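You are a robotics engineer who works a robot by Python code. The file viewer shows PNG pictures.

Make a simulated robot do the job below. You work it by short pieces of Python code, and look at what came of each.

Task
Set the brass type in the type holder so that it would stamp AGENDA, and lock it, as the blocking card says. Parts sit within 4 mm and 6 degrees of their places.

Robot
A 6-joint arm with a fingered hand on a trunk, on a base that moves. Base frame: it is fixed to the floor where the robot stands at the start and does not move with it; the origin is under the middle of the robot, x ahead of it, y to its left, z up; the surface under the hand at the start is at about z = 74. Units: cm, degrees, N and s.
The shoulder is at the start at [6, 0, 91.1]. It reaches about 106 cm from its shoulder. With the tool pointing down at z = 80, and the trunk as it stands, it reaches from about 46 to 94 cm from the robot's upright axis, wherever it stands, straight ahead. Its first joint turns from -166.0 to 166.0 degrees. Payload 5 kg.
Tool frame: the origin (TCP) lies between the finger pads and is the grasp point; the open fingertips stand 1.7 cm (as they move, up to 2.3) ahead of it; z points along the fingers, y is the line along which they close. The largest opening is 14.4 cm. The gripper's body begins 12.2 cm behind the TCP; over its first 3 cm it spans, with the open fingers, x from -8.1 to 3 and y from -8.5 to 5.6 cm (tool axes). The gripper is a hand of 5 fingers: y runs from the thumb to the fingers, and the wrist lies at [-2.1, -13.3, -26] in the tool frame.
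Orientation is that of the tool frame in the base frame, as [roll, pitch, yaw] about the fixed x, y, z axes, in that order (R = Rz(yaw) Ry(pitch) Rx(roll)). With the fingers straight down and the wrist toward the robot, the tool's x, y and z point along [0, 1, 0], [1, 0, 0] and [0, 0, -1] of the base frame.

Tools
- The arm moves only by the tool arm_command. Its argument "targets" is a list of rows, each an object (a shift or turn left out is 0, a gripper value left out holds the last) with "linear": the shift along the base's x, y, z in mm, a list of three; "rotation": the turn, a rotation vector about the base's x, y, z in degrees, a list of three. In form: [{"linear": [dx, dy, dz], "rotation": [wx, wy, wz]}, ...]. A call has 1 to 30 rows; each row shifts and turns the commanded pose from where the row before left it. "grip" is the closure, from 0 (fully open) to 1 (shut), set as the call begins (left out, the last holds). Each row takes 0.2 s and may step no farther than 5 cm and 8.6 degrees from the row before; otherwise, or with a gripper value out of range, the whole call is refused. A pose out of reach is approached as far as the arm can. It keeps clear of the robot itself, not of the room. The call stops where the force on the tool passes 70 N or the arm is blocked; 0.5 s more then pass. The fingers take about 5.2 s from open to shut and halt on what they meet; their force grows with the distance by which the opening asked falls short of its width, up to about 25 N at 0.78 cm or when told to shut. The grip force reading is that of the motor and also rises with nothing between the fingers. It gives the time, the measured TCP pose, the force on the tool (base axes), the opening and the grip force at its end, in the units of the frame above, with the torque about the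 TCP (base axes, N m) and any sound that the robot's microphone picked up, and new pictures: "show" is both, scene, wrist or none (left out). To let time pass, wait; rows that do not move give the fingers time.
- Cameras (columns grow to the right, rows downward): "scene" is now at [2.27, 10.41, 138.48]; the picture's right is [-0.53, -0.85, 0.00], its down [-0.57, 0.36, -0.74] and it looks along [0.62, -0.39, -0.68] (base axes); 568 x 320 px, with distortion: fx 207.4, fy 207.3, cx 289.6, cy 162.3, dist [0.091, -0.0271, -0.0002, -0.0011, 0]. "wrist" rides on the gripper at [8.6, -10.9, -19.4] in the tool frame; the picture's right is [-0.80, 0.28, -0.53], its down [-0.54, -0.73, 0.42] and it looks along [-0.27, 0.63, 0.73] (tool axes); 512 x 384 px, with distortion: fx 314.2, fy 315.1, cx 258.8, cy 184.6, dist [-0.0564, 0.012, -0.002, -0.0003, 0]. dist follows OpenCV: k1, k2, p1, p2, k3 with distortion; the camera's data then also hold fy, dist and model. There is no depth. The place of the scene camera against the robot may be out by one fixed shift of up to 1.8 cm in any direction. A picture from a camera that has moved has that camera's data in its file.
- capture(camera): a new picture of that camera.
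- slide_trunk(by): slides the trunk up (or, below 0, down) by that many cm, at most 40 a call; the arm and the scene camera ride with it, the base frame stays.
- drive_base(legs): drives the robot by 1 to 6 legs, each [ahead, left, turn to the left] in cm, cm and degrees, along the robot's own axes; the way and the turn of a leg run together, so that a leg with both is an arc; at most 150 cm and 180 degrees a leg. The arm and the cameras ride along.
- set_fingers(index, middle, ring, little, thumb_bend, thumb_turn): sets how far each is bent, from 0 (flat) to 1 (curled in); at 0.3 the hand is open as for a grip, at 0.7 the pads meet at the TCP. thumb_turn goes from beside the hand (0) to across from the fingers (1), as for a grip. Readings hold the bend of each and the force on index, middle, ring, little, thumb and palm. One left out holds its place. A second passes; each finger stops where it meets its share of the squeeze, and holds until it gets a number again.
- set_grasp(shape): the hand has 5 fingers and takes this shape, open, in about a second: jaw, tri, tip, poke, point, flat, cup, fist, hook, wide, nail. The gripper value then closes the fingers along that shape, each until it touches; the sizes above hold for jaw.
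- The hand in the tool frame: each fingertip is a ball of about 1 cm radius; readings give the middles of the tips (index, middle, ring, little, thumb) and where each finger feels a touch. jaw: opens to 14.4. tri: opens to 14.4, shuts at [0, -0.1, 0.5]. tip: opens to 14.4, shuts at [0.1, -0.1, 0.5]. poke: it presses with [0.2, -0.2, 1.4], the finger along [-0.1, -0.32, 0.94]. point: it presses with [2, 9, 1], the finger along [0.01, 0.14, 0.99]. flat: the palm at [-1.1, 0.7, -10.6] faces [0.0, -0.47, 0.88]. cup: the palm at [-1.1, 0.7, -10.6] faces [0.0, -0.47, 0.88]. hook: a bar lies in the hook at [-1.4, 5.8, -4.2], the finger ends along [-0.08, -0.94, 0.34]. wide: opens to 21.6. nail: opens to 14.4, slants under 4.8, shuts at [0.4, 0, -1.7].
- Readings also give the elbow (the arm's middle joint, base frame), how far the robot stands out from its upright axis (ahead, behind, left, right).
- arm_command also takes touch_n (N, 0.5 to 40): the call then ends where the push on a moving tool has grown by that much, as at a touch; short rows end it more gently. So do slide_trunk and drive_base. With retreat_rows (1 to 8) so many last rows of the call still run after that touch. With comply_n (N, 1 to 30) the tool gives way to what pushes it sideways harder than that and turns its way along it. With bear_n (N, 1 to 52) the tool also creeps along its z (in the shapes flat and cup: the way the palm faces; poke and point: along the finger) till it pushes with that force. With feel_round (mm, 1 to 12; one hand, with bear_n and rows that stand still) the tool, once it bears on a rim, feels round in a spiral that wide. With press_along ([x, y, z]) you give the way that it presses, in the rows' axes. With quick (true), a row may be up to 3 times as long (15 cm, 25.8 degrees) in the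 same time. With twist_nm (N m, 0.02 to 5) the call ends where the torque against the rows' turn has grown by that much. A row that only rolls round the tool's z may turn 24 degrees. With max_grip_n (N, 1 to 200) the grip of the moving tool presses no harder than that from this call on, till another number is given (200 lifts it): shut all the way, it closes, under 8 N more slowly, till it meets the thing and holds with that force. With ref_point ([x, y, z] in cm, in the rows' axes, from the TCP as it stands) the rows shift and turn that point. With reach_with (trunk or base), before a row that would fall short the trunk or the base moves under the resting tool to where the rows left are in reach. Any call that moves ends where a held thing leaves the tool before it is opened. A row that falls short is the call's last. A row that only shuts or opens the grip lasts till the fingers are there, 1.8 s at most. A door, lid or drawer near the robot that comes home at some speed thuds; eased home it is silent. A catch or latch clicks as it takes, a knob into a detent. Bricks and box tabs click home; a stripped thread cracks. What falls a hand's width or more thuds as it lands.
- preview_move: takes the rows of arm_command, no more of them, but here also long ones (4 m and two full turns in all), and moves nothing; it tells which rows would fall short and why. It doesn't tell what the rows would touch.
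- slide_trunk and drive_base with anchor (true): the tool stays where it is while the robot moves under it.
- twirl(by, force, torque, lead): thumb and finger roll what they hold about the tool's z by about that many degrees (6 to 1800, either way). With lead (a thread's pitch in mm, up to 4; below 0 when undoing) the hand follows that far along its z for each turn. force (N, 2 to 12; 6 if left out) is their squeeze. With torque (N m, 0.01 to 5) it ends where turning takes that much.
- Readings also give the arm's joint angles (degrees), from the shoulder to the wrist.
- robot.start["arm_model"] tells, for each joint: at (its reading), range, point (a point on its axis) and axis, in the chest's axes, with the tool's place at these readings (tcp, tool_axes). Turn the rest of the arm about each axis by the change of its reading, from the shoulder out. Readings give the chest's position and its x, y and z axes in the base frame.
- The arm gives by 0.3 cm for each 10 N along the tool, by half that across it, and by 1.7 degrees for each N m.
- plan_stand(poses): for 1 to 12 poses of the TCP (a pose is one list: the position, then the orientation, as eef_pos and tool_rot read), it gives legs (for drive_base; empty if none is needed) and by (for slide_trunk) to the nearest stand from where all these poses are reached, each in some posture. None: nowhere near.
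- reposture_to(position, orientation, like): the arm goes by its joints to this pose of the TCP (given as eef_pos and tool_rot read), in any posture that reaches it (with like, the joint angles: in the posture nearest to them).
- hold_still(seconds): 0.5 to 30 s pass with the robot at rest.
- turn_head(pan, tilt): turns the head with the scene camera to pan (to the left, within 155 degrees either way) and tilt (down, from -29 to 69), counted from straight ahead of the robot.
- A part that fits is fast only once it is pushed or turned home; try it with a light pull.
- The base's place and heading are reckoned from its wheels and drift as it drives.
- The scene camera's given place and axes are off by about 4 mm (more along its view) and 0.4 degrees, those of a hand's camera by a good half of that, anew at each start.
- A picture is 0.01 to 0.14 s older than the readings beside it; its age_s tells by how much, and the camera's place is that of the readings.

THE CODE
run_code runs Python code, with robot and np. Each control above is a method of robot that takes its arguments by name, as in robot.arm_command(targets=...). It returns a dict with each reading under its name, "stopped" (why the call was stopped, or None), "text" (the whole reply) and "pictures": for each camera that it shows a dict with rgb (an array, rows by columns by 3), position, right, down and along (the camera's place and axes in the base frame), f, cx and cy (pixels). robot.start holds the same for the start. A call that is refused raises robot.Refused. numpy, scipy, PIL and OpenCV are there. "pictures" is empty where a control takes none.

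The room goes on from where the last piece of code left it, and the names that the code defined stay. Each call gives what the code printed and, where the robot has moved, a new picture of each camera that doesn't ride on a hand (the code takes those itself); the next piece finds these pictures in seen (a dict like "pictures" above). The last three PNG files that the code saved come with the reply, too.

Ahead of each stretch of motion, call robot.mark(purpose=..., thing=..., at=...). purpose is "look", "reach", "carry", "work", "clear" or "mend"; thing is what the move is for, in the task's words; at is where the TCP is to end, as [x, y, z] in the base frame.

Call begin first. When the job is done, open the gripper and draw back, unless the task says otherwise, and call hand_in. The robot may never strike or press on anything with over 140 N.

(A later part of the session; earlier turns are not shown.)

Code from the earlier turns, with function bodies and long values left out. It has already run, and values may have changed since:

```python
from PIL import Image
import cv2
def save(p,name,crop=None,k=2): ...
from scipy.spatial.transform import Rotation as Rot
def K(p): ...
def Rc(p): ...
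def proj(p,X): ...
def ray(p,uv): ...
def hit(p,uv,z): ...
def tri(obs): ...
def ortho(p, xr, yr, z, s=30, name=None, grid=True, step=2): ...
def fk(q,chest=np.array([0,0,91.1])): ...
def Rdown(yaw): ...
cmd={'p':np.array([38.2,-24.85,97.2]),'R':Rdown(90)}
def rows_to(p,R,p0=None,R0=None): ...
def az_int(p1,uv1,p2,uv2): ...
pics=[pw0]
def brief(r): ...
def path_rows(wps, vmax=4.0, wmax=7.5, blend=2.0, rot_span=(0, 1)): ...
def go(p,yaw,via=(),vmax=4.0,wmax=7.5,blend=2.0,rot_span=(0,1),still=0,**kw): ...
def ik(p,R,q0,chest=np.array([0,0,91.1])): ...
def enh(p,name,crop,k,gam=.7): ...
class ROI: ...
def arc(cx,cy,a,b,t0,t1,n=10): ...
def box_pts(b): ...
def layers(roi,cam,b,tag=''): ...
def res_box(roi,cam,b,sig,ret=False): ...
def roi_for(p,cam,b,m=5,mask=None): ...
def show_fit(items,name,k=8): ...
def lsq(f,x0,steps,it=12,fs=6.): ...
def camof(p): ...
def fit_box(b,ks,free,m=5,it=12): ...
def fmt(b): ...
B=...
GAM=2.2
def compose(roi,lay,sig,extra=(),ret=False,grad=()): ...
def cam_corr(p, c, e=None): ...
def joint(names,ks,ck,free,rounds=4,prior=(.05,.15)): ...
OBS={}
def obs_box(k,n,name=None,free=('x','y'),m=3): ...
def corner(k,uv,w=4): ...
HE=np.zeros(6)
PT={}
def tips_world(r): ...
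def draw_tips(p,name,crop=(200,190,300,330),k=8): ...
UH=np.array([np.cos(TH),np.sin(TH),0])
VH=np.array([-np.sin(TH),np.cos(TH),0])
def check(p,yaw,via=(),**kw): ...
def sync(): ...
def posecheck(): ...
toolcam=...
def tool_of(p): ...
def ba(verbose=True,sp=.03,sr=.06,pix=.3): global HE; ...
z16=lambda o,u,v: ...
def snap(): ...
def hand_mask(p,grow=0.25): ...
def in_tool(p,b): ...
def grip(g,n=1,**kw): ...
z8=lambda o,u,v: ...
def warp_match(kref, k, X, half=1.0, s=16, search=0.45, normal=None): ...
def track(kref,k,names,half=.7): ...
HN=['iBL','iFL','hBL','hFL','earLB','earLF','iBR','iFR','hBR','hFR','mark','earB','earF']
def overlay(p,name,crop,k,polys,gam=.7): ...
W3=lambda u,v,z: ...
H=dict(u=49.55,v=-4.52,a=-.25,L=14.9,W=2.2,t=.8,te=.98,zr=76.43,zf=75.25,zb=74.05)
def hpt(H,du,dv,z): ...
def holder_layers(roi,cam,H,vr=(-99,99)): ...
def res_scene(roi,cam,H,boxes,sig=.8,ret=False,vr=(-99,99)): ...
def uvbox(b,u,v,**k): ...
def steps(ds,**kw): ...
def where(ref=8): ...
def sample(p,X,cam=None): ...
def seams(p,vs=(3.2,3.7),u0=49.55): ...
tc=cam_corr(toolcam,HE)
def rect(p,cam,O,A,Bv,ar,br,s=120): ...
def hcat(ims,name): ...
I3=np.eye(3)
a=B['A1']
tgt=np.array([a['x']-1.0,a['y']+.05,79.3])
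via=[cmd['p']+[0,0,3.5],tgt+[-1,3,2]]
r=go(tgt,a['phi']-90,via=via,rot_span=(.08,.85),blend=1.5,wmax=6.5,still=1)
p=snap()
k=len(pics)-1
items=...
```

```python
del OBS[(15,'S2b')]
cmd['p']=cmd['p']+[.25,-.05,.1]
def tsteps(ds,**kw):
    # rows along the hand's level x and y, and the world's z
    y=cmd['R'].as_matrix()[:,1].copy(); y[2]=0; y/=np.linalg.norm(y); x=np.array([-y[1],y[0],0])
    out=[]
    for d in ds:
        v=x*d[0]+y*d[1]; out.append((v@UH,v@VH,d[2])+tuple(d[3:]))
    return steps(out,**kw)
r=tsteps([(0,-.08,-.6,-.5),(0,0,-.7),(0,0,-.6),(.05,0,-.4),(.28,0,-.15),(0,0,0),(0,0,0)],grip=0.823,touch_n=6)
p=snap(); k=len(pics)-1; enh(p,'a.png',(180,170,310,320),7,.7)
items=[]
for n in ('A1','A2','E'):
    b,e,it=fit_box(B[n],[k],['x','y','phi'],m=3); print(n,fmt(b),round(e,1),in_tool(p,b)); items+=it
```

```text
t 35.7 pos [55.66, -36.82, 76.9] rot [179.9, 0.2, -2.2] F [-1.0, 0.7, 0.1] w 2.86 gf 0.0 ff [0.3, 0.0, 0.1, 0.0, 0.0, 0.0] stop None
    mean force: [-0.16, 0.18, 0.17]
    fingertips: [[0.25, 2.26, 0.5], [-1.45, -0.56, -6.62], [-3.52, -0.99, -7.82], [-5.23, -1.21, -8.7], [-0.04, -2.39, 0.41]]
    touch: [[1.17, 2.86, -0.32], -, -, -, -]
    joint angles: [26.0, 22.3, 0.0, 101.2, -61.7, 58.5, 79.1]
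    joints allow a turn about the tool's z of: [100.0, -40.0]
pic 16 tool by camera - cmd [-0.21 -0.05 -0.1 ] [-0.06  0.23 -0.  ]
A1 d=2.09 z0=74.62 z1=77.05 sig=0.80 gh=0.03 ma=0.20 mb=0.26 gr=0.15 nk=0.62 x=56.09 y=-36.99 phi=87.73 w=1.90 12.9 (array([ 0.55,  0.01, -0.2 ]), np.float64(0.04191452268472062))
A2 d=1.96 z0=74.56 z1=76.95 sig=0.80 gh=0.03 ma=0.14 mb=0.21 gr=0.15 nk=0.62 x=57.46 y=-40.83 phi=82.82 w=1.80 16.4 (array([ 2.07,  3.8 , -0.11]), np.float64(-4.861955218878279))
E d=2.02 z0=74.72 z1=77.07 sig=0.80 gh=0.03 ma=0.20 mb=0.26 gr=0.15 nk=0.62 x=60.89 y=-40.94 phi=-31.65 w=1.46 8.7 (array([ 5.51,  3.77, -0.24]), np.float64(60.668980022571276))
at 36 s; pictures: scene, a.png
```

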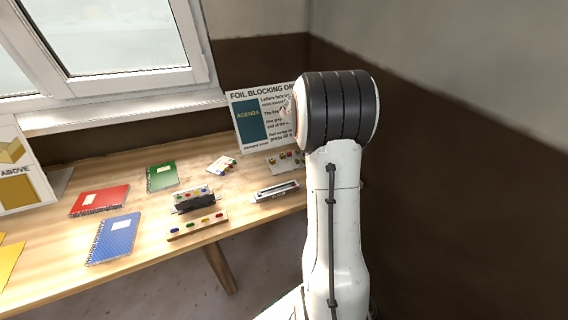

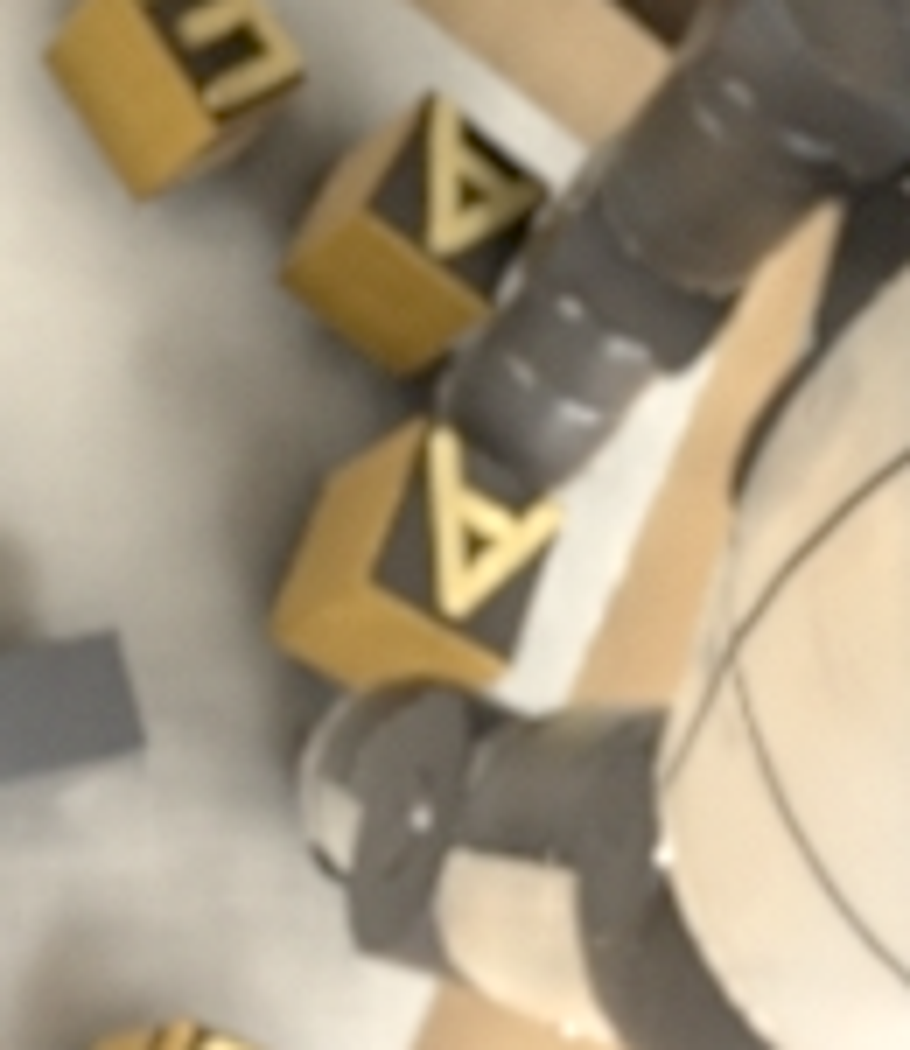

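```python
cmd['p']=cmd['p']-[.25,-.05,.1]; pics[16]['cmd_p']=cmd['p'].copy()
r=tsteps([(.05,0,.2),(.12,0,0)]+[(0,0,0)]*4,grip=1.0,max_grip_n=12)
p=snap(); k=len(pics)-1; enh(p,'a.png',(180,170,310,320),7,.7)
for n in ('A1','A2','E'):
    b,e,it=fit_box(B[n],[k],['x','y','phi'],m=3); print(n,fmt(b),round(e,1),in_tool(p,b)); items+=it
```

```text
t 37.4 pos [55.91, -36.86, 77.03] rot [179.9, 0.2, -2.2] F [-0.3, 1.2, 0.1] w 1.98 gf 12.2 ff [10.2, 0.0, 0.0, 0.1, 10.3, 0.1] stop None
    mean force: [0.17, 0.23, 0.28]
    fingertips: [[0.09, 1.88, 0.43], [-1.22, -0.52, -7.85], [-3.48, -0.9, -9.01], [-5.2, -0.94, -9.81], [-0.09, -1.75, 0.33]]
    touch: [[0.05, 1.07, 0.52], -, -, -, [-0.15, -0.99, 0.39]]
    joint angles: [25.9, 22.4, 0.0, 100.8, -61.6, 58.8, 78.7]
    joints allow a turn about the tool's z of: [100.0, -40.0]
pic 17 tool by camera - cmd [ 0.24 -0.05  0.16] [-0.06  0.16  0.03]
A1 d=2.09 z0=74.62 z1=77.05 sig=0.80 gh=0.03 ma=0.20 mb=0.26 gr=0.15 nk=0.62 x=56.21 y=-37.15 phi=89.18 w=1.90 12.1 (array([0.31, 0.23, 0.16]), np.float64(1.452696280526368))
A2 d=1.96 z0=74.56 z1=76.95 sig=0.80 gh=0.03 ma=0.14 mb=0.21 gr=0.15 nk=0.62 x=57.35 y=-40.81 phi=77.63 w=1.80 20.4 (array([1.59, 3.84, 0.25]), np.float64(-10.09320675318844))
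E d=2.02 z0=74.72 z1=77.07 sig=0.80 gh=0.03 ma=0.20 mb=0.26 gr=0.15 nk=0.62 x=61.04 y=-41.03 phi=-34.49 w=1.46 10.8 (array([5.29, 3.91, 0.13]), np.float64(57.782521690298125))
at 37 s; pictures: scene, a.png
```

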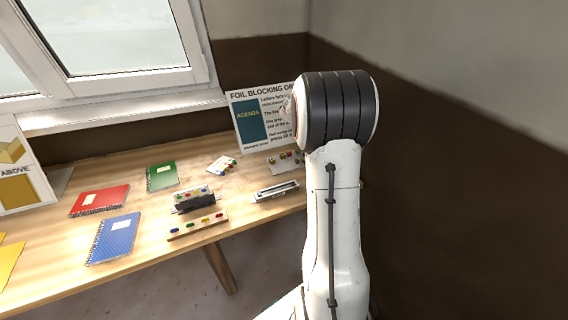

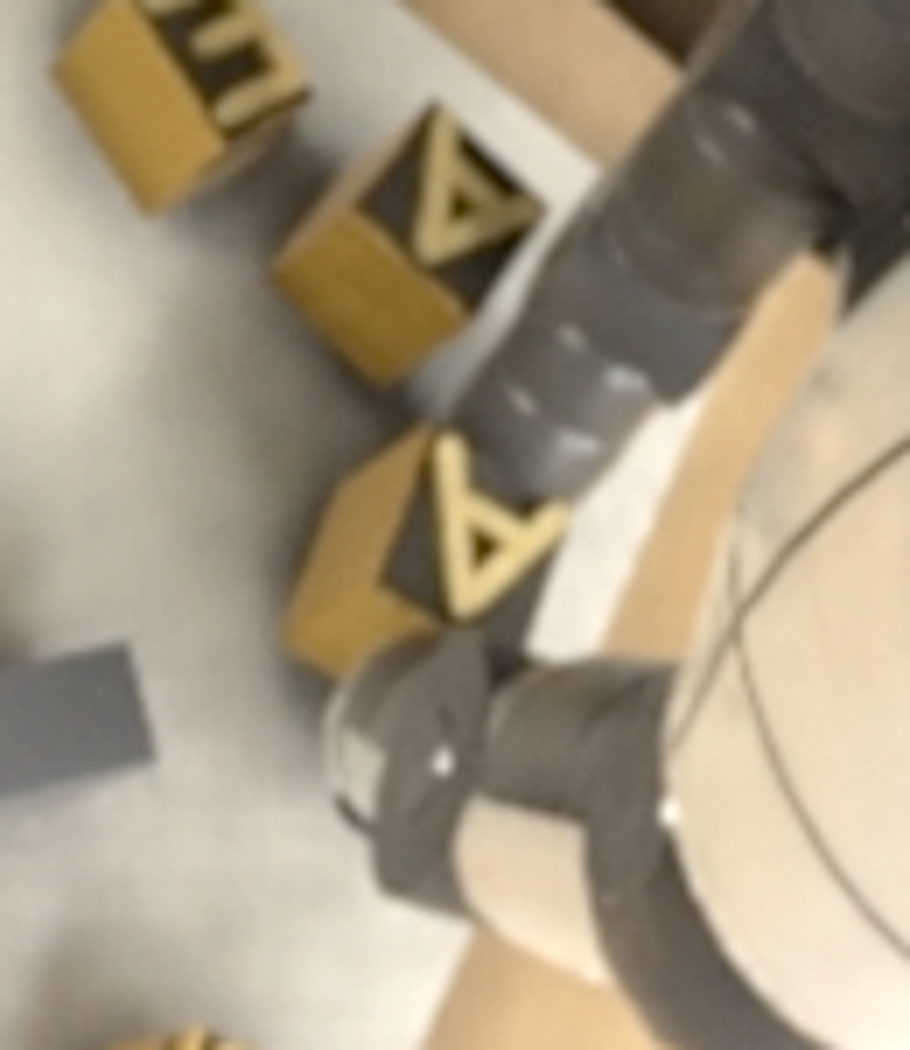

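```python
tgt=W3(49.62,1.0,79.7); via=[cmd['p']+[0,0,3.8],tgt+[0,-2,1.2]]
check(tgt,-99.8,via=via,rot_span=(.12,.92))
robot.mark(purpose='carry',thing='brass type A',at=[float(tgt[0]),float(tgt[1]),78.05])
r=go(tgt,-99.8,via=via,rot_span=(.12,.92),vmax=3.2,wmax=6.5,blend=1.2,still=3)
p=snap(); k=len(pics)-1; enh(p,'a.png',(0,0,512,384),3,.9); enh(p,'b.png',(200,210,290,300),12,.8)
```

```text
16 rows; every row is in reach
 q end [  7.  26.  92. -41. 123. 140.] max step [3. 2. 2. 5. 7. 7.] min q5 59.0 wall gap (joint axes, hand) [19.63  4.58]
t 42.0 pos [49.37, -6.82, 79.79] rot [179.9, 0.0, -99.9] F [-0.2, -0.2, 0.1] w 1.78 gf 11.6 ff [9.8, 0.0, 0.0, 0.0, 9.7, 0.0] stop None
    mean force: [-0.28, 0.13, -1.35]
    fingertips: [[0.09, 1.88, 0.43], [-1.22, -0.24, -8.31], [-3.58, -0.56, -9.27], [-5.14, -0.83, -10.12], [-0.27, -1.83, 0.38]]
    touch: [[-0.08, 1.23, 0.42], -, -, -, [-0.19, -0.92, 0.43]]
    joint angles: [7.1, 26.1, 0.0, 91.3, -41.5, 123.9, 139.3]
    joints allow a turn about the tool's z of: [40.0, -160.0]
pic 18 tool by camera - cmd [ 0.25 -0.13  0.08] [-0.05  0.18 -0.08]
at 42 s; pictures: scene, a.png, b.png
```

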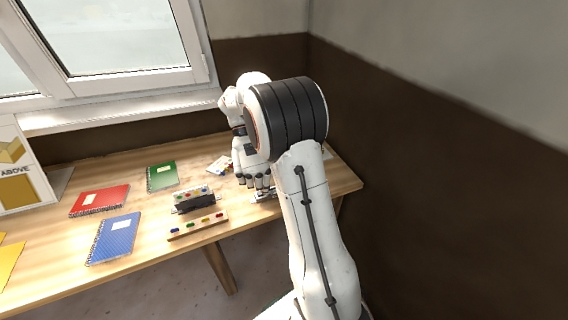

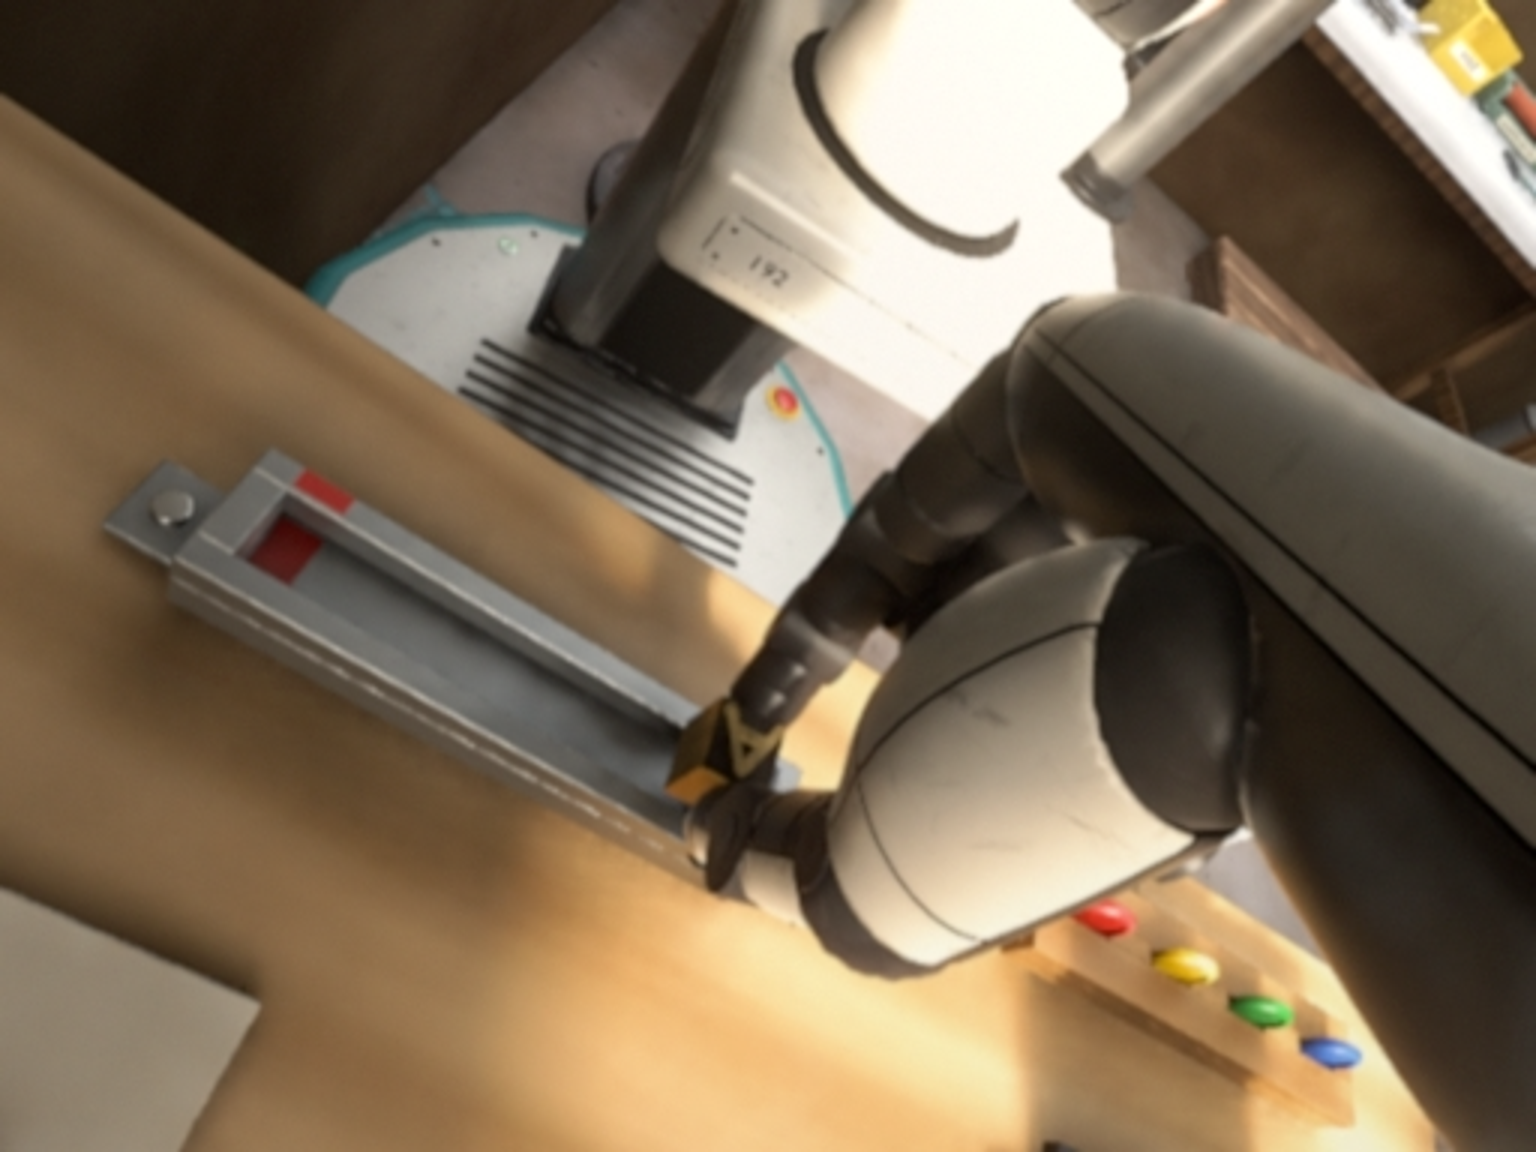

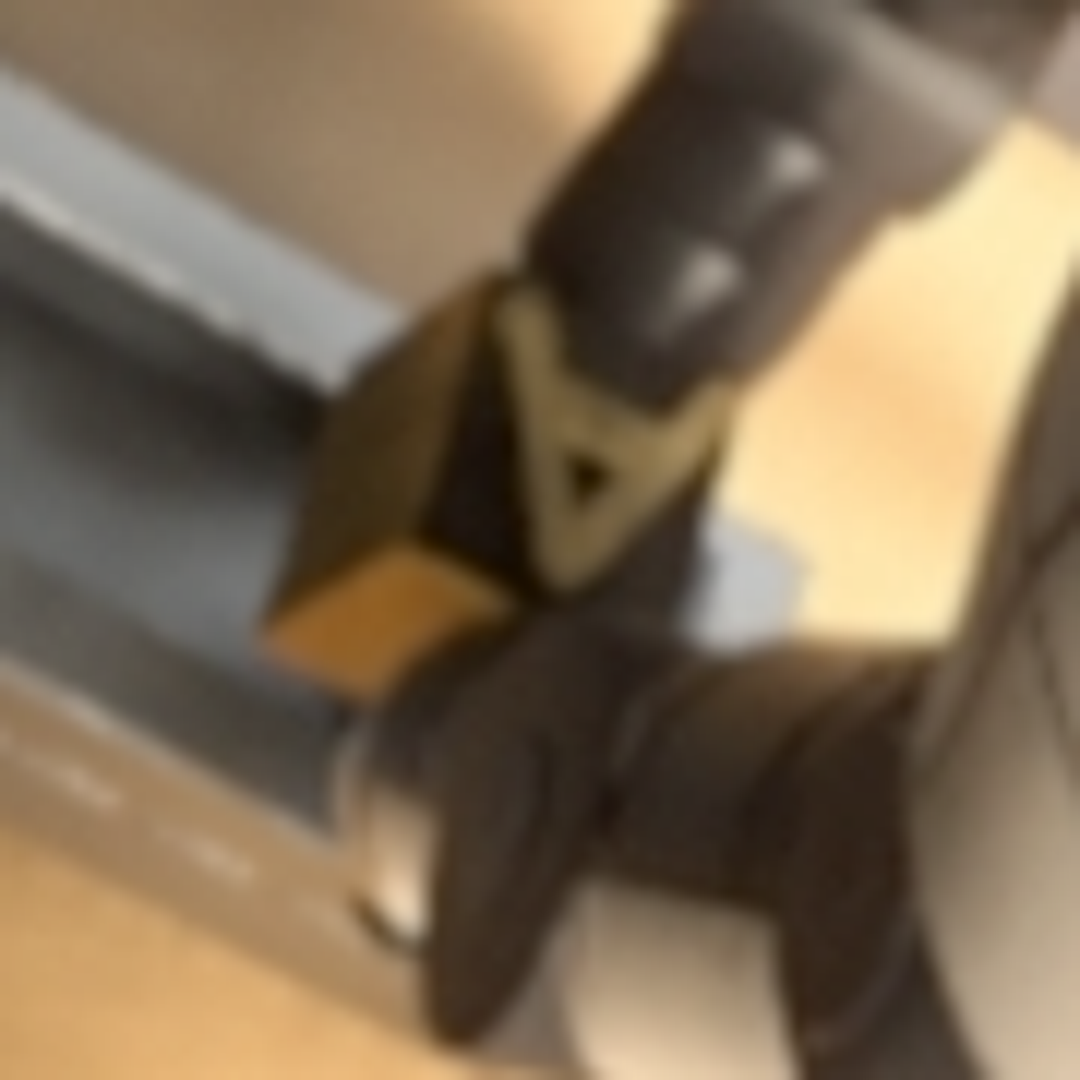

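```python
def holder_rect(p,vr=(-16,7),ur=(46.5,52.5),z=76.43,s=65):
    # right = -v, down = -u
    return rect(p,camof(p),np.array([0,0,z]),-VH,-UH,(-vr[1],-vr[0]),(-ur[1],-ur[0]),s)
def vcat(ims,name):
    o=Image.new('RGB',(max(i.width for i in ims),sum(i.height for i in ims))); y=0
    for i in ims: o.paste(i,(0,y)); y+=i.height
    o.save(name)
vcat([holder_rect(pics[k]) for k in (0,14,18)],'a.png')
enh(pics[18],'b.png',(28,140,128,210),14,.8)
FL=np.diag([1.,-1,-1])
def upcam():
    t=cam_corr(toolcam,HE); return {**t,'position':t['position']@FL,'right':t['right']@FL,'down':t['down']@FL,'along':t['along']@FL}
def fit_held(ks,b,head,x0=.1,z0=0.,tilt=0.,yc=None,show=None,m=2):
    # box in the tool's axes (turned z up); head=+1: letter's head toward the index
    uc=upcam(); 
    if yc is None:
        tch=[pics[k]['r'].get('touch') for k in ks]; yc=.08
    bb={**b,'x':x0,'y':-yc,'z1':-z0,'z0':-z0-(b['z1']-b['z0']),'phi':-90*head,'tx':tilt*head,'ty':0}; h=b['z1']-b['z0']
    for mm in (4,m):
        rois=[roi_for(pics[k],uc,bb,mm,pics[k].get('free2',pics[k]['free'])) for k in ks]
        mk=lambda x:{**bb,'x':x[0],'y':x[1],'z1':x[2],'z0':x[2]-h,'phi':x[3],'tx':x[4],'ty':x[5]}
        f=lambda x: np.concatenate([res_box(q,uc,mk(x),.8) for q in rois]+[np.repeat([(x[1]+yc)/.02*3,x[5]/1.5*3],100)])
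        x,rr=lsq(f,[bb[q] for q in ('x','y','z1','phi','tx','ty')],[.01]*3+[.3]*3,15); bb=mk(x)
    P=box_pts(bb)[0]@FL
    print('held: top',P[4:].mean(0),'bottom',P[:4].mean(0),'yaw off',round(bb['phi']+90*head,1),'tilt',round(bb['tx']*head,1),round(bb['ty'],1),'rms',rr.std().round(1))
    if show: show_fit([(q,res_box(q,uc,bb,.8,True)) for q in rois],show,10)
    return bb
def thumb_mask(p,grow=.08):
    c=cam_corr(toolcam,HE); X=np.array(p['r']['fingertips'])[4]; m=np.ones((384,512),'uint8')
    uv=proj(c,X)[0]; pr=(1.08+grow)*c['f']/np.linalg.norm(X-c['position'])*1.04
    for a in np.linspace(0,1,30): cv2.circle(m,tuple(np.round(uv*(1-a)+np.array([285,290])*a).astype(int).tolist()),int(round(pr*(1-a)+29*a)),0,-1)
    return m>0
for n in B:
    if 'g' in B[n]: B[n]['d']=2.02; B[n]['z0']=B[n]['z1']-2.33
B['A1']['w']=B['A2']['w']=1.87
fit_held([17],B['A1'],-1,.4,-.1); bb=fit_held([18],B['A1'],-1,.4,-.1,show='c.png')
```

```text
held: top [ 0.41  0.08 -0.1 ] bottom [0.42 0.09 2.23] yaw off 0.3 tilt 0.3 0.1 rms 7.1
held: top [0.3  0.07 0.08] bottom [ 0.42 -0.12  2.4 ] yaw off 4.6 tilt 3.4 -4.5 rms 18.8
at 42 s; pictures: a.png, b.png, c.png
```

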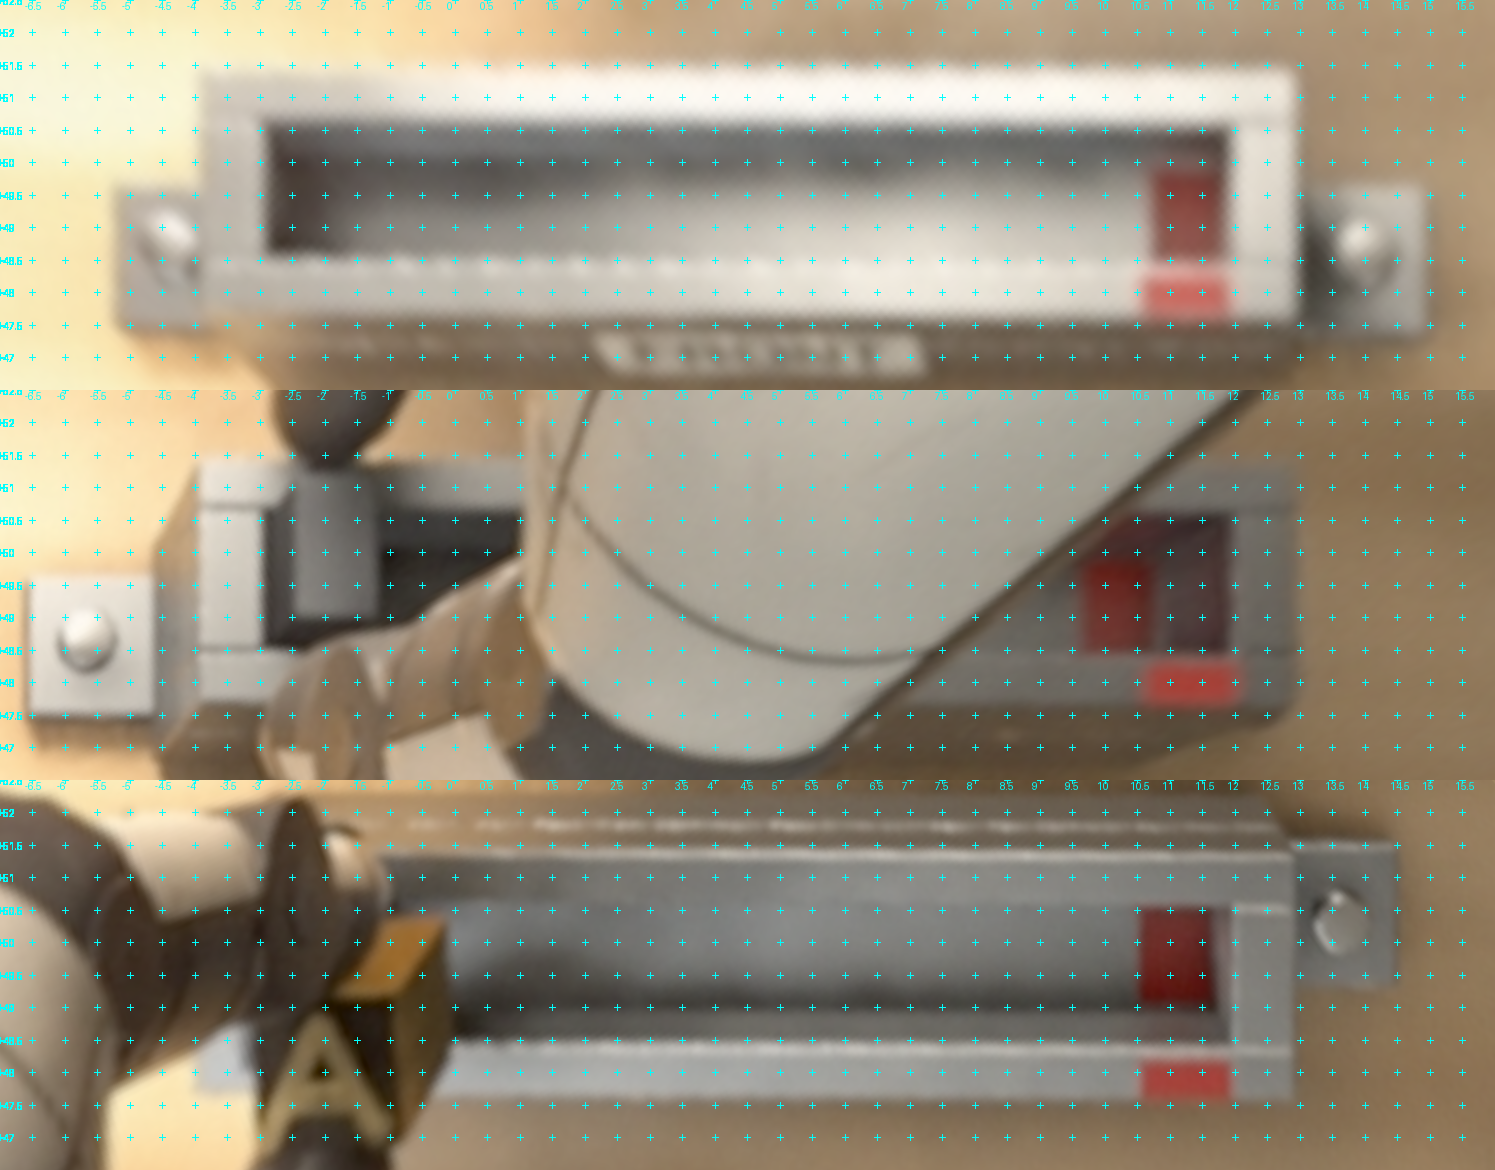

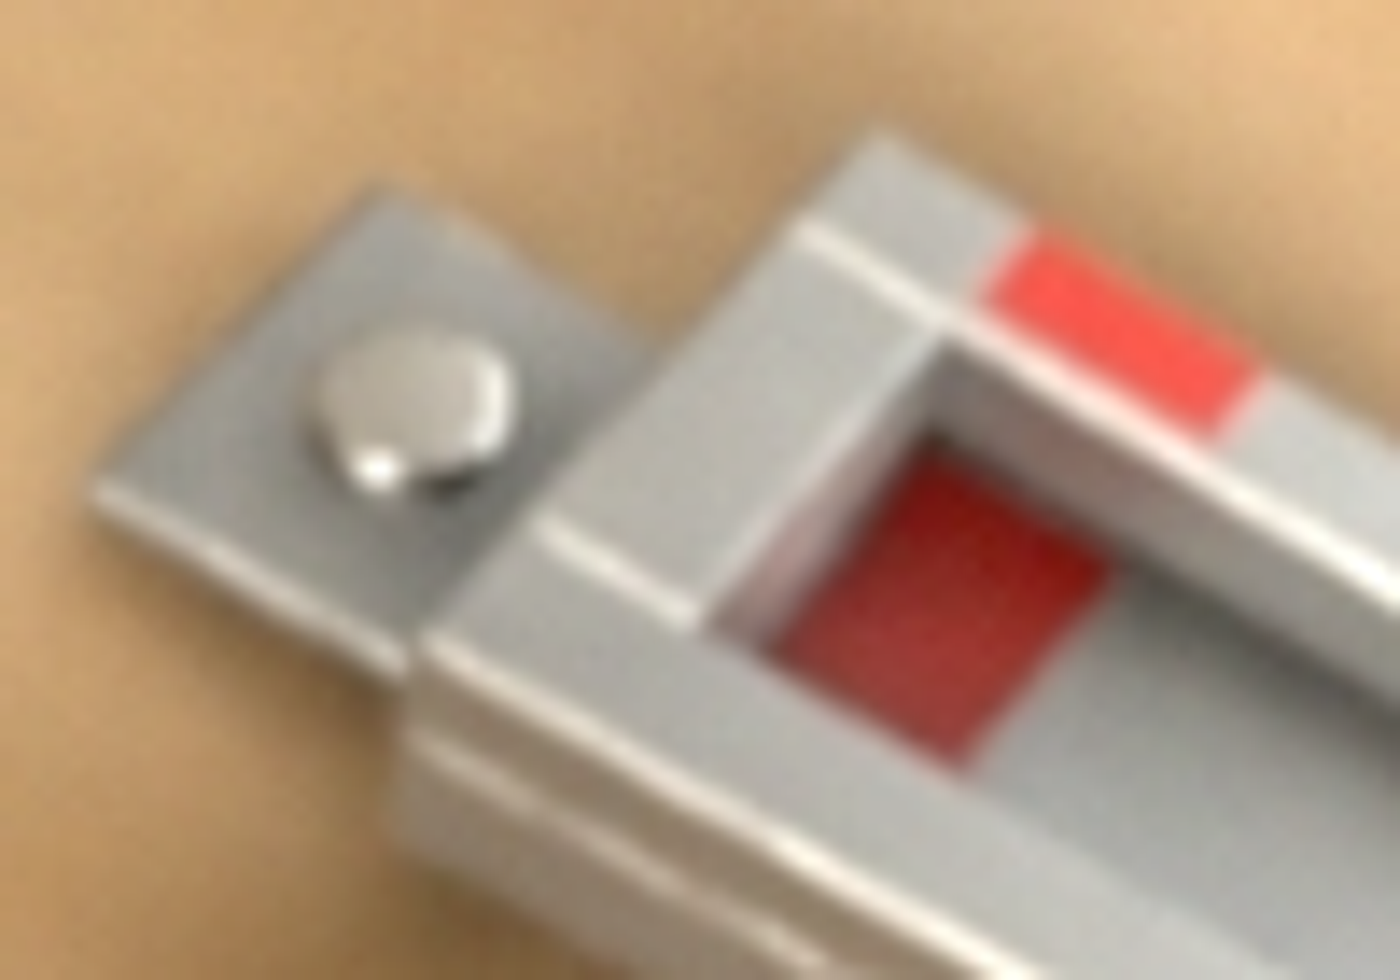

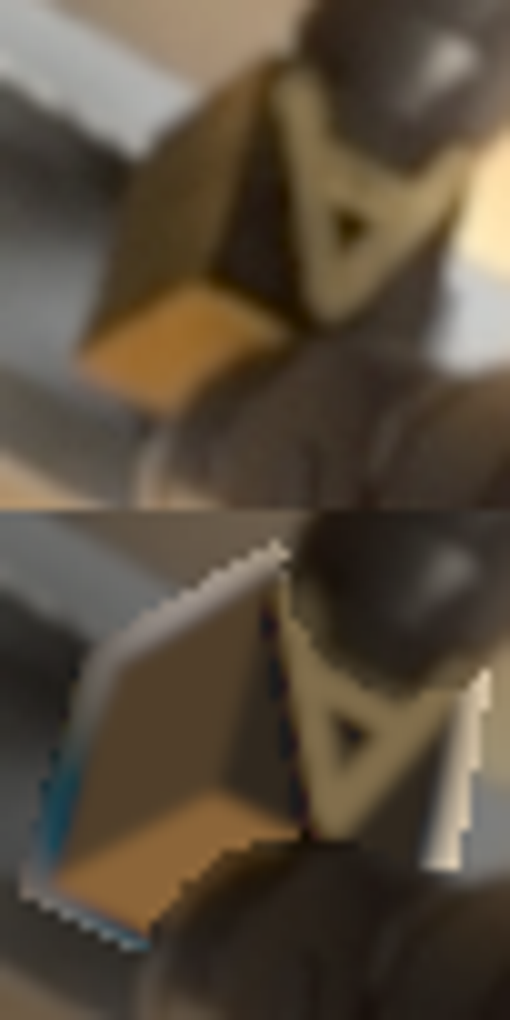

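```python
from scipy.ndimage import distance_transform_edt
def set_bg(roi,cam,b,free):
    uv=proj(cam,box_pts(b)[0]); hull=uv[cv2.convexHull(uv.astype('float32'),returnPoints=False)[:,0]]
    ins=cv2.resize(roi.poly(hull),(roi.w,roi.h),interpolation=cv2.INTER_AREA)>.5
    x0,y0,x1,y1=roi.box; good=(distance_transform_edt(~ins)>2.3)&free[y0:y1,x0:x1]
    ii=distance_transform_edt(~good,return_distances=False,return_indices=True); roi.bg=cv2.GaussianBlur(((roi.img/255.)**GAM)[ii[0],ii[1]],(0,0),.7)
def res_box2(roi,cam,b,sig=.8,ret=False):
    lay,uv=layers(roi,cam,b); maps={'bg':np.ones_like(roi.U)}
    for k,c in lay:
        if k=='gs': continue
        for kk in maps: maps[kk]=maps[kk]*(1-c)
        maps[k]=maps.get(k,0)+c
    M={k:roi.down(m,sig) for k,m in maps.items()}; bg=M.pop('bg')[...,None]*roi.bg
    cols=list(M.values())+[m*g*.5 for m in M.values() for g in (roi.gx,roi.gy)]
    if not hasattr(roi,'lin'):
        roi.lin=(roi.img/255.)**GAM; roi.wt=(np.clip(cv2.GaussianBlur(roi.img.mean(-1),(0,0),1),40,255)/255.)**(1-GAM)
    A=np.stack(cols,-1).astype(float); w=roi.wt[roi.mask][:,None]; Am=A[roi.mask]*w; y=(roi.lin-bg)[roi.mask]
    co=np.linalg.solve(Am.T@Am+1e-1*np.eye(Am.shape[1]),Am.T@(y*w))
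    syn=255*np.clip(A@co+bg,1e-3,1.2)**(1/GAM)
    return syn if ret else (syn-roi.img)[roi.mask].ravel()
def fit_held(ks,b,head,x0=.1,z0=0.,tilt=0.,yc=.08,show=None,m=2):
    uc=upcam(); h=b['z1']-b['z0']
    bb={**b,'x':x0,'y':-yc,'z1':-z0,'z0':-z0-h,'phi':-90*head,'tx':tilt*head,'ty':0}
    for mm in (3,m,m):
        rois=[roi_for(pics[k],uc,bb,mm+2,pics[k]['free']) for k in ks]
        for q,k in zip(rois,ks): set_bg(q,uc,bb,pics[k]['free'])
        mk=lambda x:{**bb,'x':x[0],'y':x[1],'z1':x[2],'z0':x[2]-h,'phi':x[3],'tx':x[4],'ty':x[5]}
        f=lambda x: np.concatenate([res_box2(q,uc,mk(x),.8) for q in rois]+[np.repeat([(x[1]+yc)/.02*3,x[5]/2*3],100)])
        x,rr=lsq(f,[bb[q] for q in ('x','y','z1','phi','tx','ty')],[.01]*3+[.3]*3,15); bb=mk(x)
    P=box_pts(bb)[0]@FL
    print('held: top',P[4:].mean(0),'bottom',P[:4].mean(0),'yaw off',round(bb['phi']+90*head,1),'tilt',round(bb['tx']*head,1),round(bb['ty'],1),'rms',rr.std().round(1))
    bb['_it']=None; it=[(q,res_box2(q,uc,bb,.8,True)) for q in rois]; del bb['_it']
    if show: show_fit(it,show,10)
    return bb,it
b1,i1=fit_held([17],B['A1'],-1,.4,-.1); bb,i2=fit_held([18],B['A1'],-1,.4,-.1); show_fit(i1+i2,'a.png',11)
zk=lambda o,u,v,s: np.array([o[0]+u/s-.5,o[1]+v/s-.5])
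o=(28,140);k=18
OBS[(k,'hFR')]=zk(o,877,118,14);OBS[(k,'hBR')]=zk(o,415,645,14);OBS[(k,'iFR')]=zk(o,945,328,14);OBS[(k,'iBR')]=zk(o,697,622,14);OBS[(k,'mark')]=zk(o,1122,333,14);OBS[(k,'earF')]=zk(o,383,172,14);OBS[(k,'earB')]=zk(o,80,490,14)
OBS[(k,'hFL')]=zk((200,210),818,552,12)
OBS[(k,'trayFL')]=np.array([262/3-.5,1003/3-.5]);OBS[(5,'trayFL')]=np.array([497/3-.5,978/3-.5]);OBS[(0,'trayFL')]=zk((30,100),666,287,5)
ba(False,sp=.08,sr=.1,pix=.35); print(HE)
print({n:np.array([PT[n]@UH,PT[n]@VH,PT[n][2]]) for n in HN})
t,R=tool_of(pics[18]);print(t@UH,t@VH,t[2],pics[18]['e'],t-cmd['p'])
```

```text
held: top [ 0.42  0.09 -0.13] bottom [0.41 0.07 2.2 ] yaw off 0.5 tilt -0.3 -0.6 rms 6.5
held: top [ 0.32  0.08 -0.03] bottom [0.25 0.09 2.3 ] yaw off 5.2 tilt -1.8 0.3 rms 6.7
[ 0.11  0.05  0.04  0.    0.11 -0.12]
{'iBL': array([50.69,  2.96, 76.46]), 'iFL': array([48.57,  2.95, 76.39]), 'hBL': array([51.43,  3.95, 76.47]), 'hFL': array([47.68,  3.97, 76.51]), 'earLB': array([50.7 ,  6.14, 74.35]), 'earLF': array([48.41,  6.13, 74.28]), 'iBR': array([ 50.59, -11.94,  76.44]), 'iFR': array([ 48.45, -11.93,  76.44]), 'hBR': array([ 51.4 , -12.89,  76.4 ]), 'hFR': array([ 47.63, -12.86,  76.46]), 'mark': array([ 47.95, -11.22,  76.53]), 'earB': array([ 50.68, -15.11,  74.21]), 'earF': array([ 48.29, -15.08,  74.37])}
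49.9083317820209 0.9035514834709623 79.72817464702706 [-0.04  0.02  0.03 -0.03  0.    0.02] [ 0.27 -0.14  0.03]
at 42 s; pictures: a.png
```

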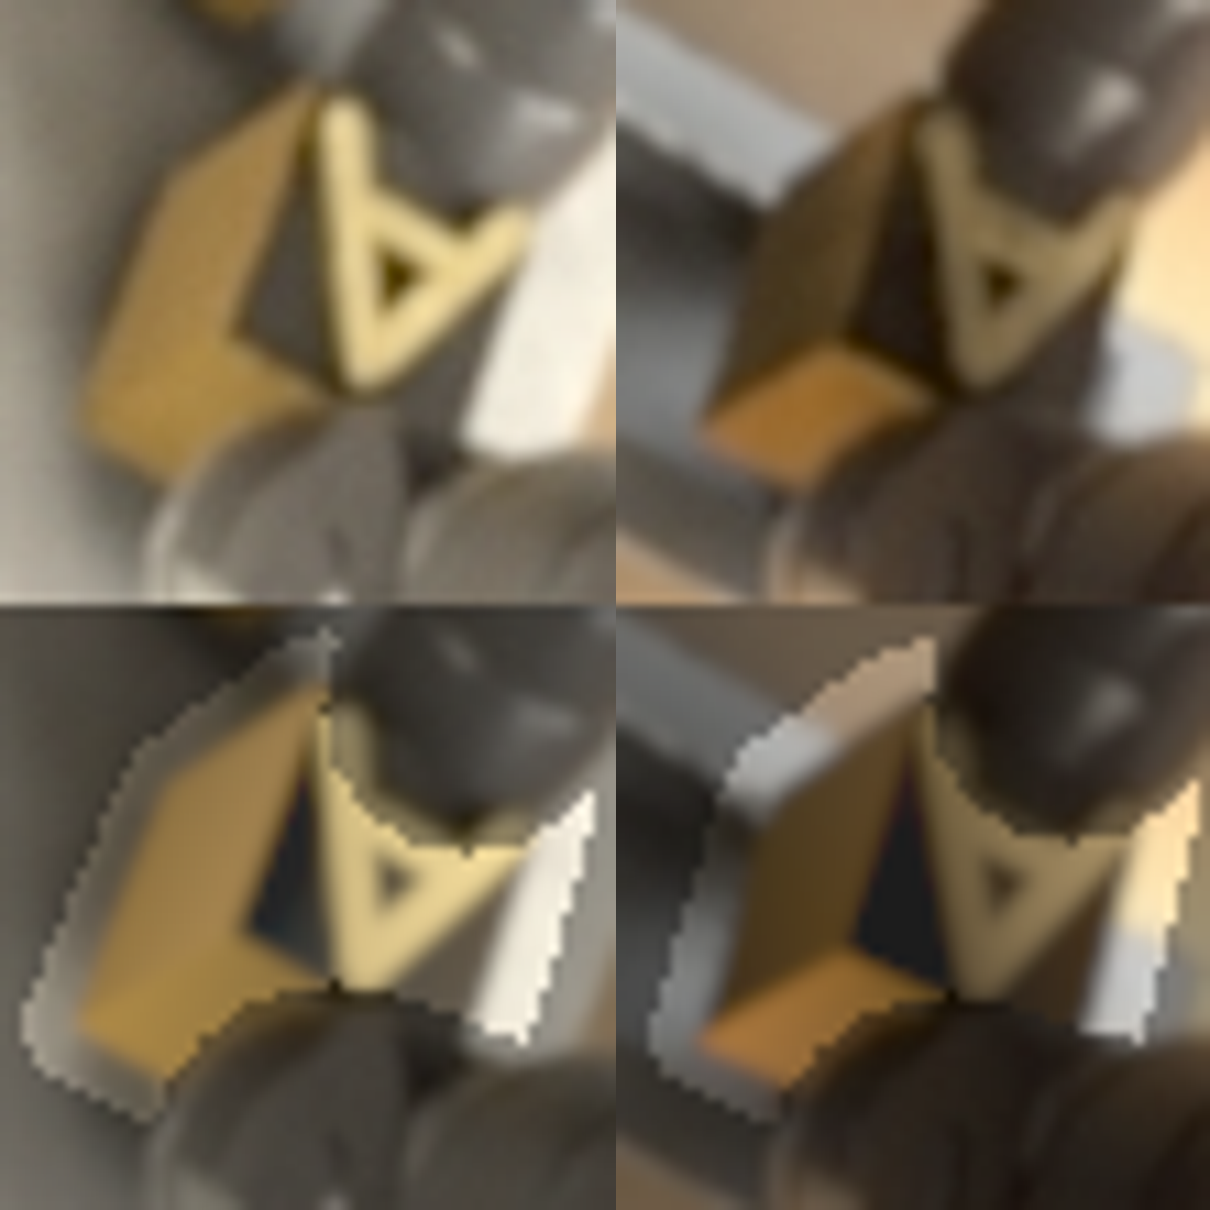

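```python
uch=lambda v: 49.598+.0065*v
AX=-9.38
def piece_world(p,bb):
    t,R=tool_of(p); P=box_pts(bb)[0]@FL@R.T+t; c=P[:4].mean(0); h=P[0]-P[1]
    yaw=(np.degrees(np.arctan2(h[1],h[0]))-AX+90)%180-90
    print('piece bottom: du',round(c@UH-uch(c@VH),3),'v',round(c@VH,2),'left face v',round((P@VH).max(),2),'right',round((P@VH).min(),2),'z',round(c[2],2),'yaw',round(yaw,1),'| tool z',round(t[2],2))
    return c,yaw,t
def corr(p,bb,vt):
    c,yaw,t=piece_world(p,bb); c2=t+Rot.from_euler('z',-yaw,degrees=True).apply(c-t)
    return uch(vt)-c2@UH,vt-c2@VH,-yaw,c[2]
du,dv,dy,zb=corr(pics[18],bb,0.46); print(du,dv,dy)
r=steps([(du*.5,dv*.5,-.05,dy*.5),(du*.5,dv*.5,-.15,dy*.5),(0,0,76.7-zb+.2)]+[(0,0,0)]*3)
HN.append('trayFL')
p=where(18); k=len(pics)-1
bb,_=fit_held([k],B['A1'],-1,.32,-.03,show='a.png'); print(corr(p,bb,.46))
vcat([holder_rect(p,(-6,5),s=120)],'b.png')
```

```text
piece bottom: du 0.204 v 0.65 left face v 1.66 right -0.43 z 77.43 yaw 4.6 | tool z 79.73
-0.1849187269759085 -0.1983302293909836 -4.641125991769272
t 43.3 pos [49.07, -6.89, 78.91] rot [179.8, -0.1, -104.4] F [0.0, 0.1, -0.5] w 1.78 gf 11.5 ff [9.6, 0.0, 0.0, 0.0, 9.7, 0.1] stop None
    mean force: [0.18, -0.41, -0.85]
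    fingertips: [[0.09, 1.88, 0.43], [-1.22, -0.24, -8.31], [-3.58, -0.56, -9.27], [-5.14, -0.83, -10.12], [-0.27, -1.83, 0.38]]
    touch: [[-0.05, 1.19, 0.5], -, -, -, [-0.19, -0.92, 0.45]]
    joint angles: [8.2, 26.3, 0.0, 92.1, -38.4, 122.1, 143.3]
    joints allow a turn about the tool's z of: [30.0, -170.0]
pic 19 tool by camera - cmd [ 0.12 -0.08 -0.01] [-0.04  0.24  0.13]
iBR 0.94 [-0.8 -0.6]; iFR 0.98 [-0.8 -0.4]; hBR 0.85 [-1.2 -1.3]; hFR 0.97 [-0.8 -0.5]; mark 0.99 [-0.8 -0.5]; earB 0.95 [-0.9 -0.3]; earF 0.86 [-1.5 -0.3]; trayFL 0.98 [-0.4 -0.2]; 
tool u,v,z 49.57 0.78 78.93 yaw -104.4
held: top [0.31 0.08 0.03] bottom [0.26 0.08 2.36] yaw off 2.9 tilt -1.1 -0.2 rms 6.5
piece bottom: du -0.14 v 0.52 left face v 1.5 right -0.5 z 76.58 yaw -2.1 | tool z 78.93
(np.float64(0.13056092943744346), np.float64(-0.0596834324247732), np.float64(2.0988573045951426), np.float64(76.57701723892032))
at 43 s; pictures: scene, a.png, b.png
```

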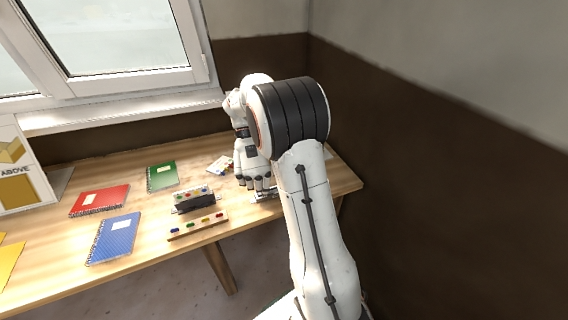

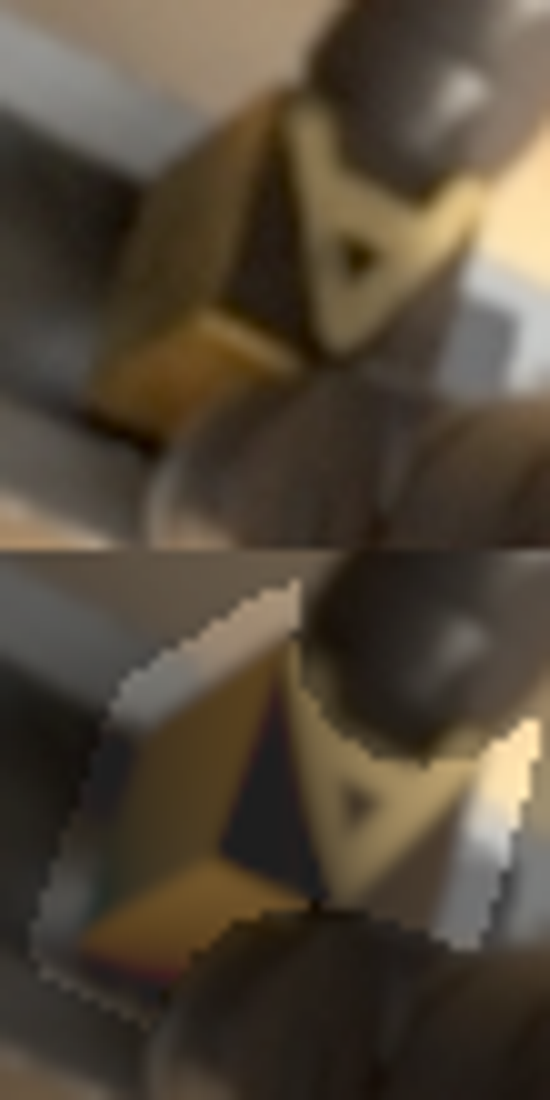

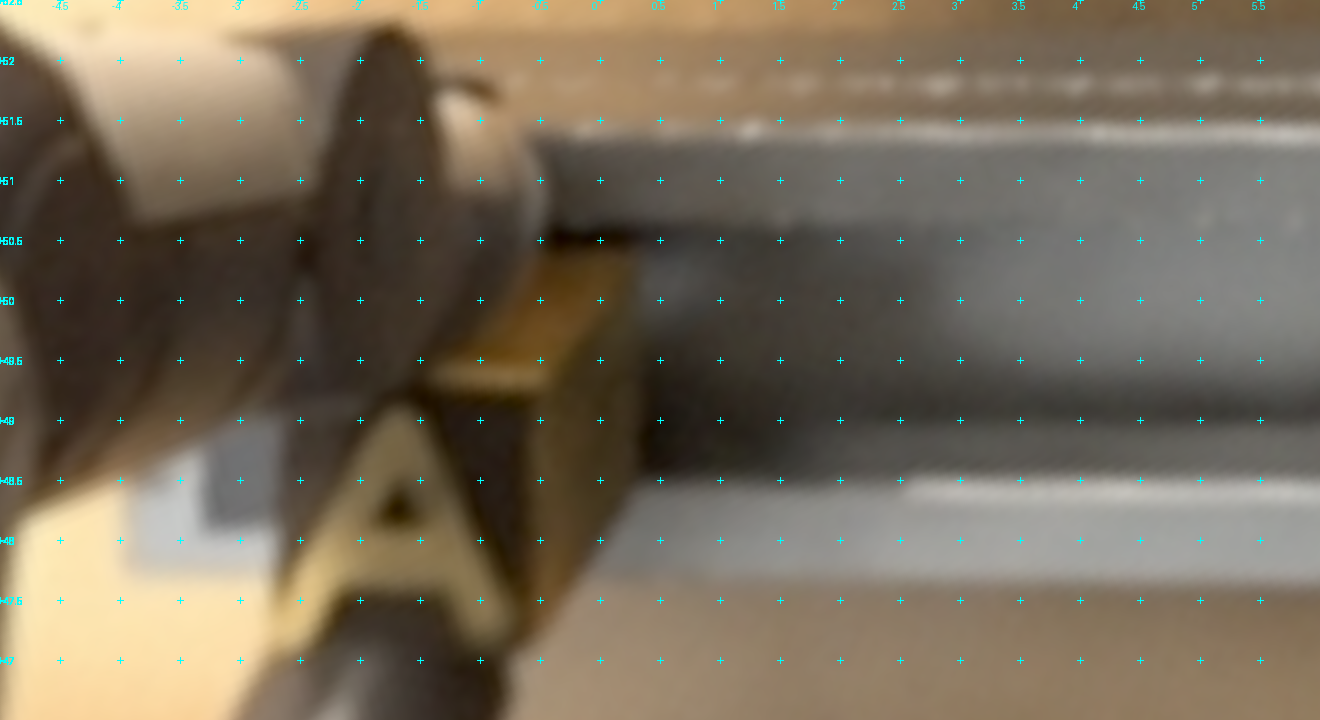

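```python
r=steps([(.07,-.03,0,1.7),(0,0,-.2),(0,0,-.25),(0,.15,-.22),(0,.2,-.17),(0,0,0),(0,0,0),(0,0,0)],touch_n=6)
p=where(18); k=len(pics)-1
bb,_=fit_held([k],B['A1'],-1,.32,-.03); piece_world(p,bb)
vcat([holder_rect(p,(-6,5),s=120)],'b.png')
```

```text
t 45.1 pos [49.14, -6.65, 78.09] rot [179.6, -0.1, -102.8] F [-1.2, -0.9, 1.7] w 1.74 gf 11.9 ff [12.2, 0.1, 0.0, 0.1, 9.6, 0.0] stop None
    mean force: [-1.2, -1.18, 1.94]
    fingertips: [[0.09, 1.88, 0.43], [-1.22, -0.24, -8.31], [-3.58, -0.56, -9.27], [-5.14, -0.83, -10.12], [-0.27, -1.83, 0.38]]
    touch: [[-0.07, 1.36, 0.8], -, -, -, [-0.19, -0.85, 0.43]]
    joint angles: [7.6, 27.1, 0.0, 92.3, -38.4, 121.1, 143.2]
    joints allow a turn about the tool's z of: [30.0, -170.0]
pic 20 tool by camera - cmd [ 0.17 -0.1  -0.03] [-0.09  0.49 -0.11]
iBR 0.96 [-0.4  0.4]; iFR 0.97 [-0.3  0.5]; hBR 0.94 [-0.4  0.5]; hFR 0.96 [-0.   0.6]; mark 0.98 [-0.3  0.5]; earB 0.91 [0.1 0.7]; earF 0.88 [-0.6  0.5]; trayFL 0.98 [-0.5  0.6]; 
tool u,v,z 49.66 1.05 78.11 yaw -102.8
held: top [ 0.29  0.09 -0.01] bottom [0.39 0.07 2.32] yaw off 3.5 tilt 2.3 -0.3 rms 5.3
piece bottom: du -0.062 v 0.66 left face v 1.7 right -0.28 z 75.79 yaw 0.0 | tool z 78.11
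at 45 s; pictures: scene, b.png
```

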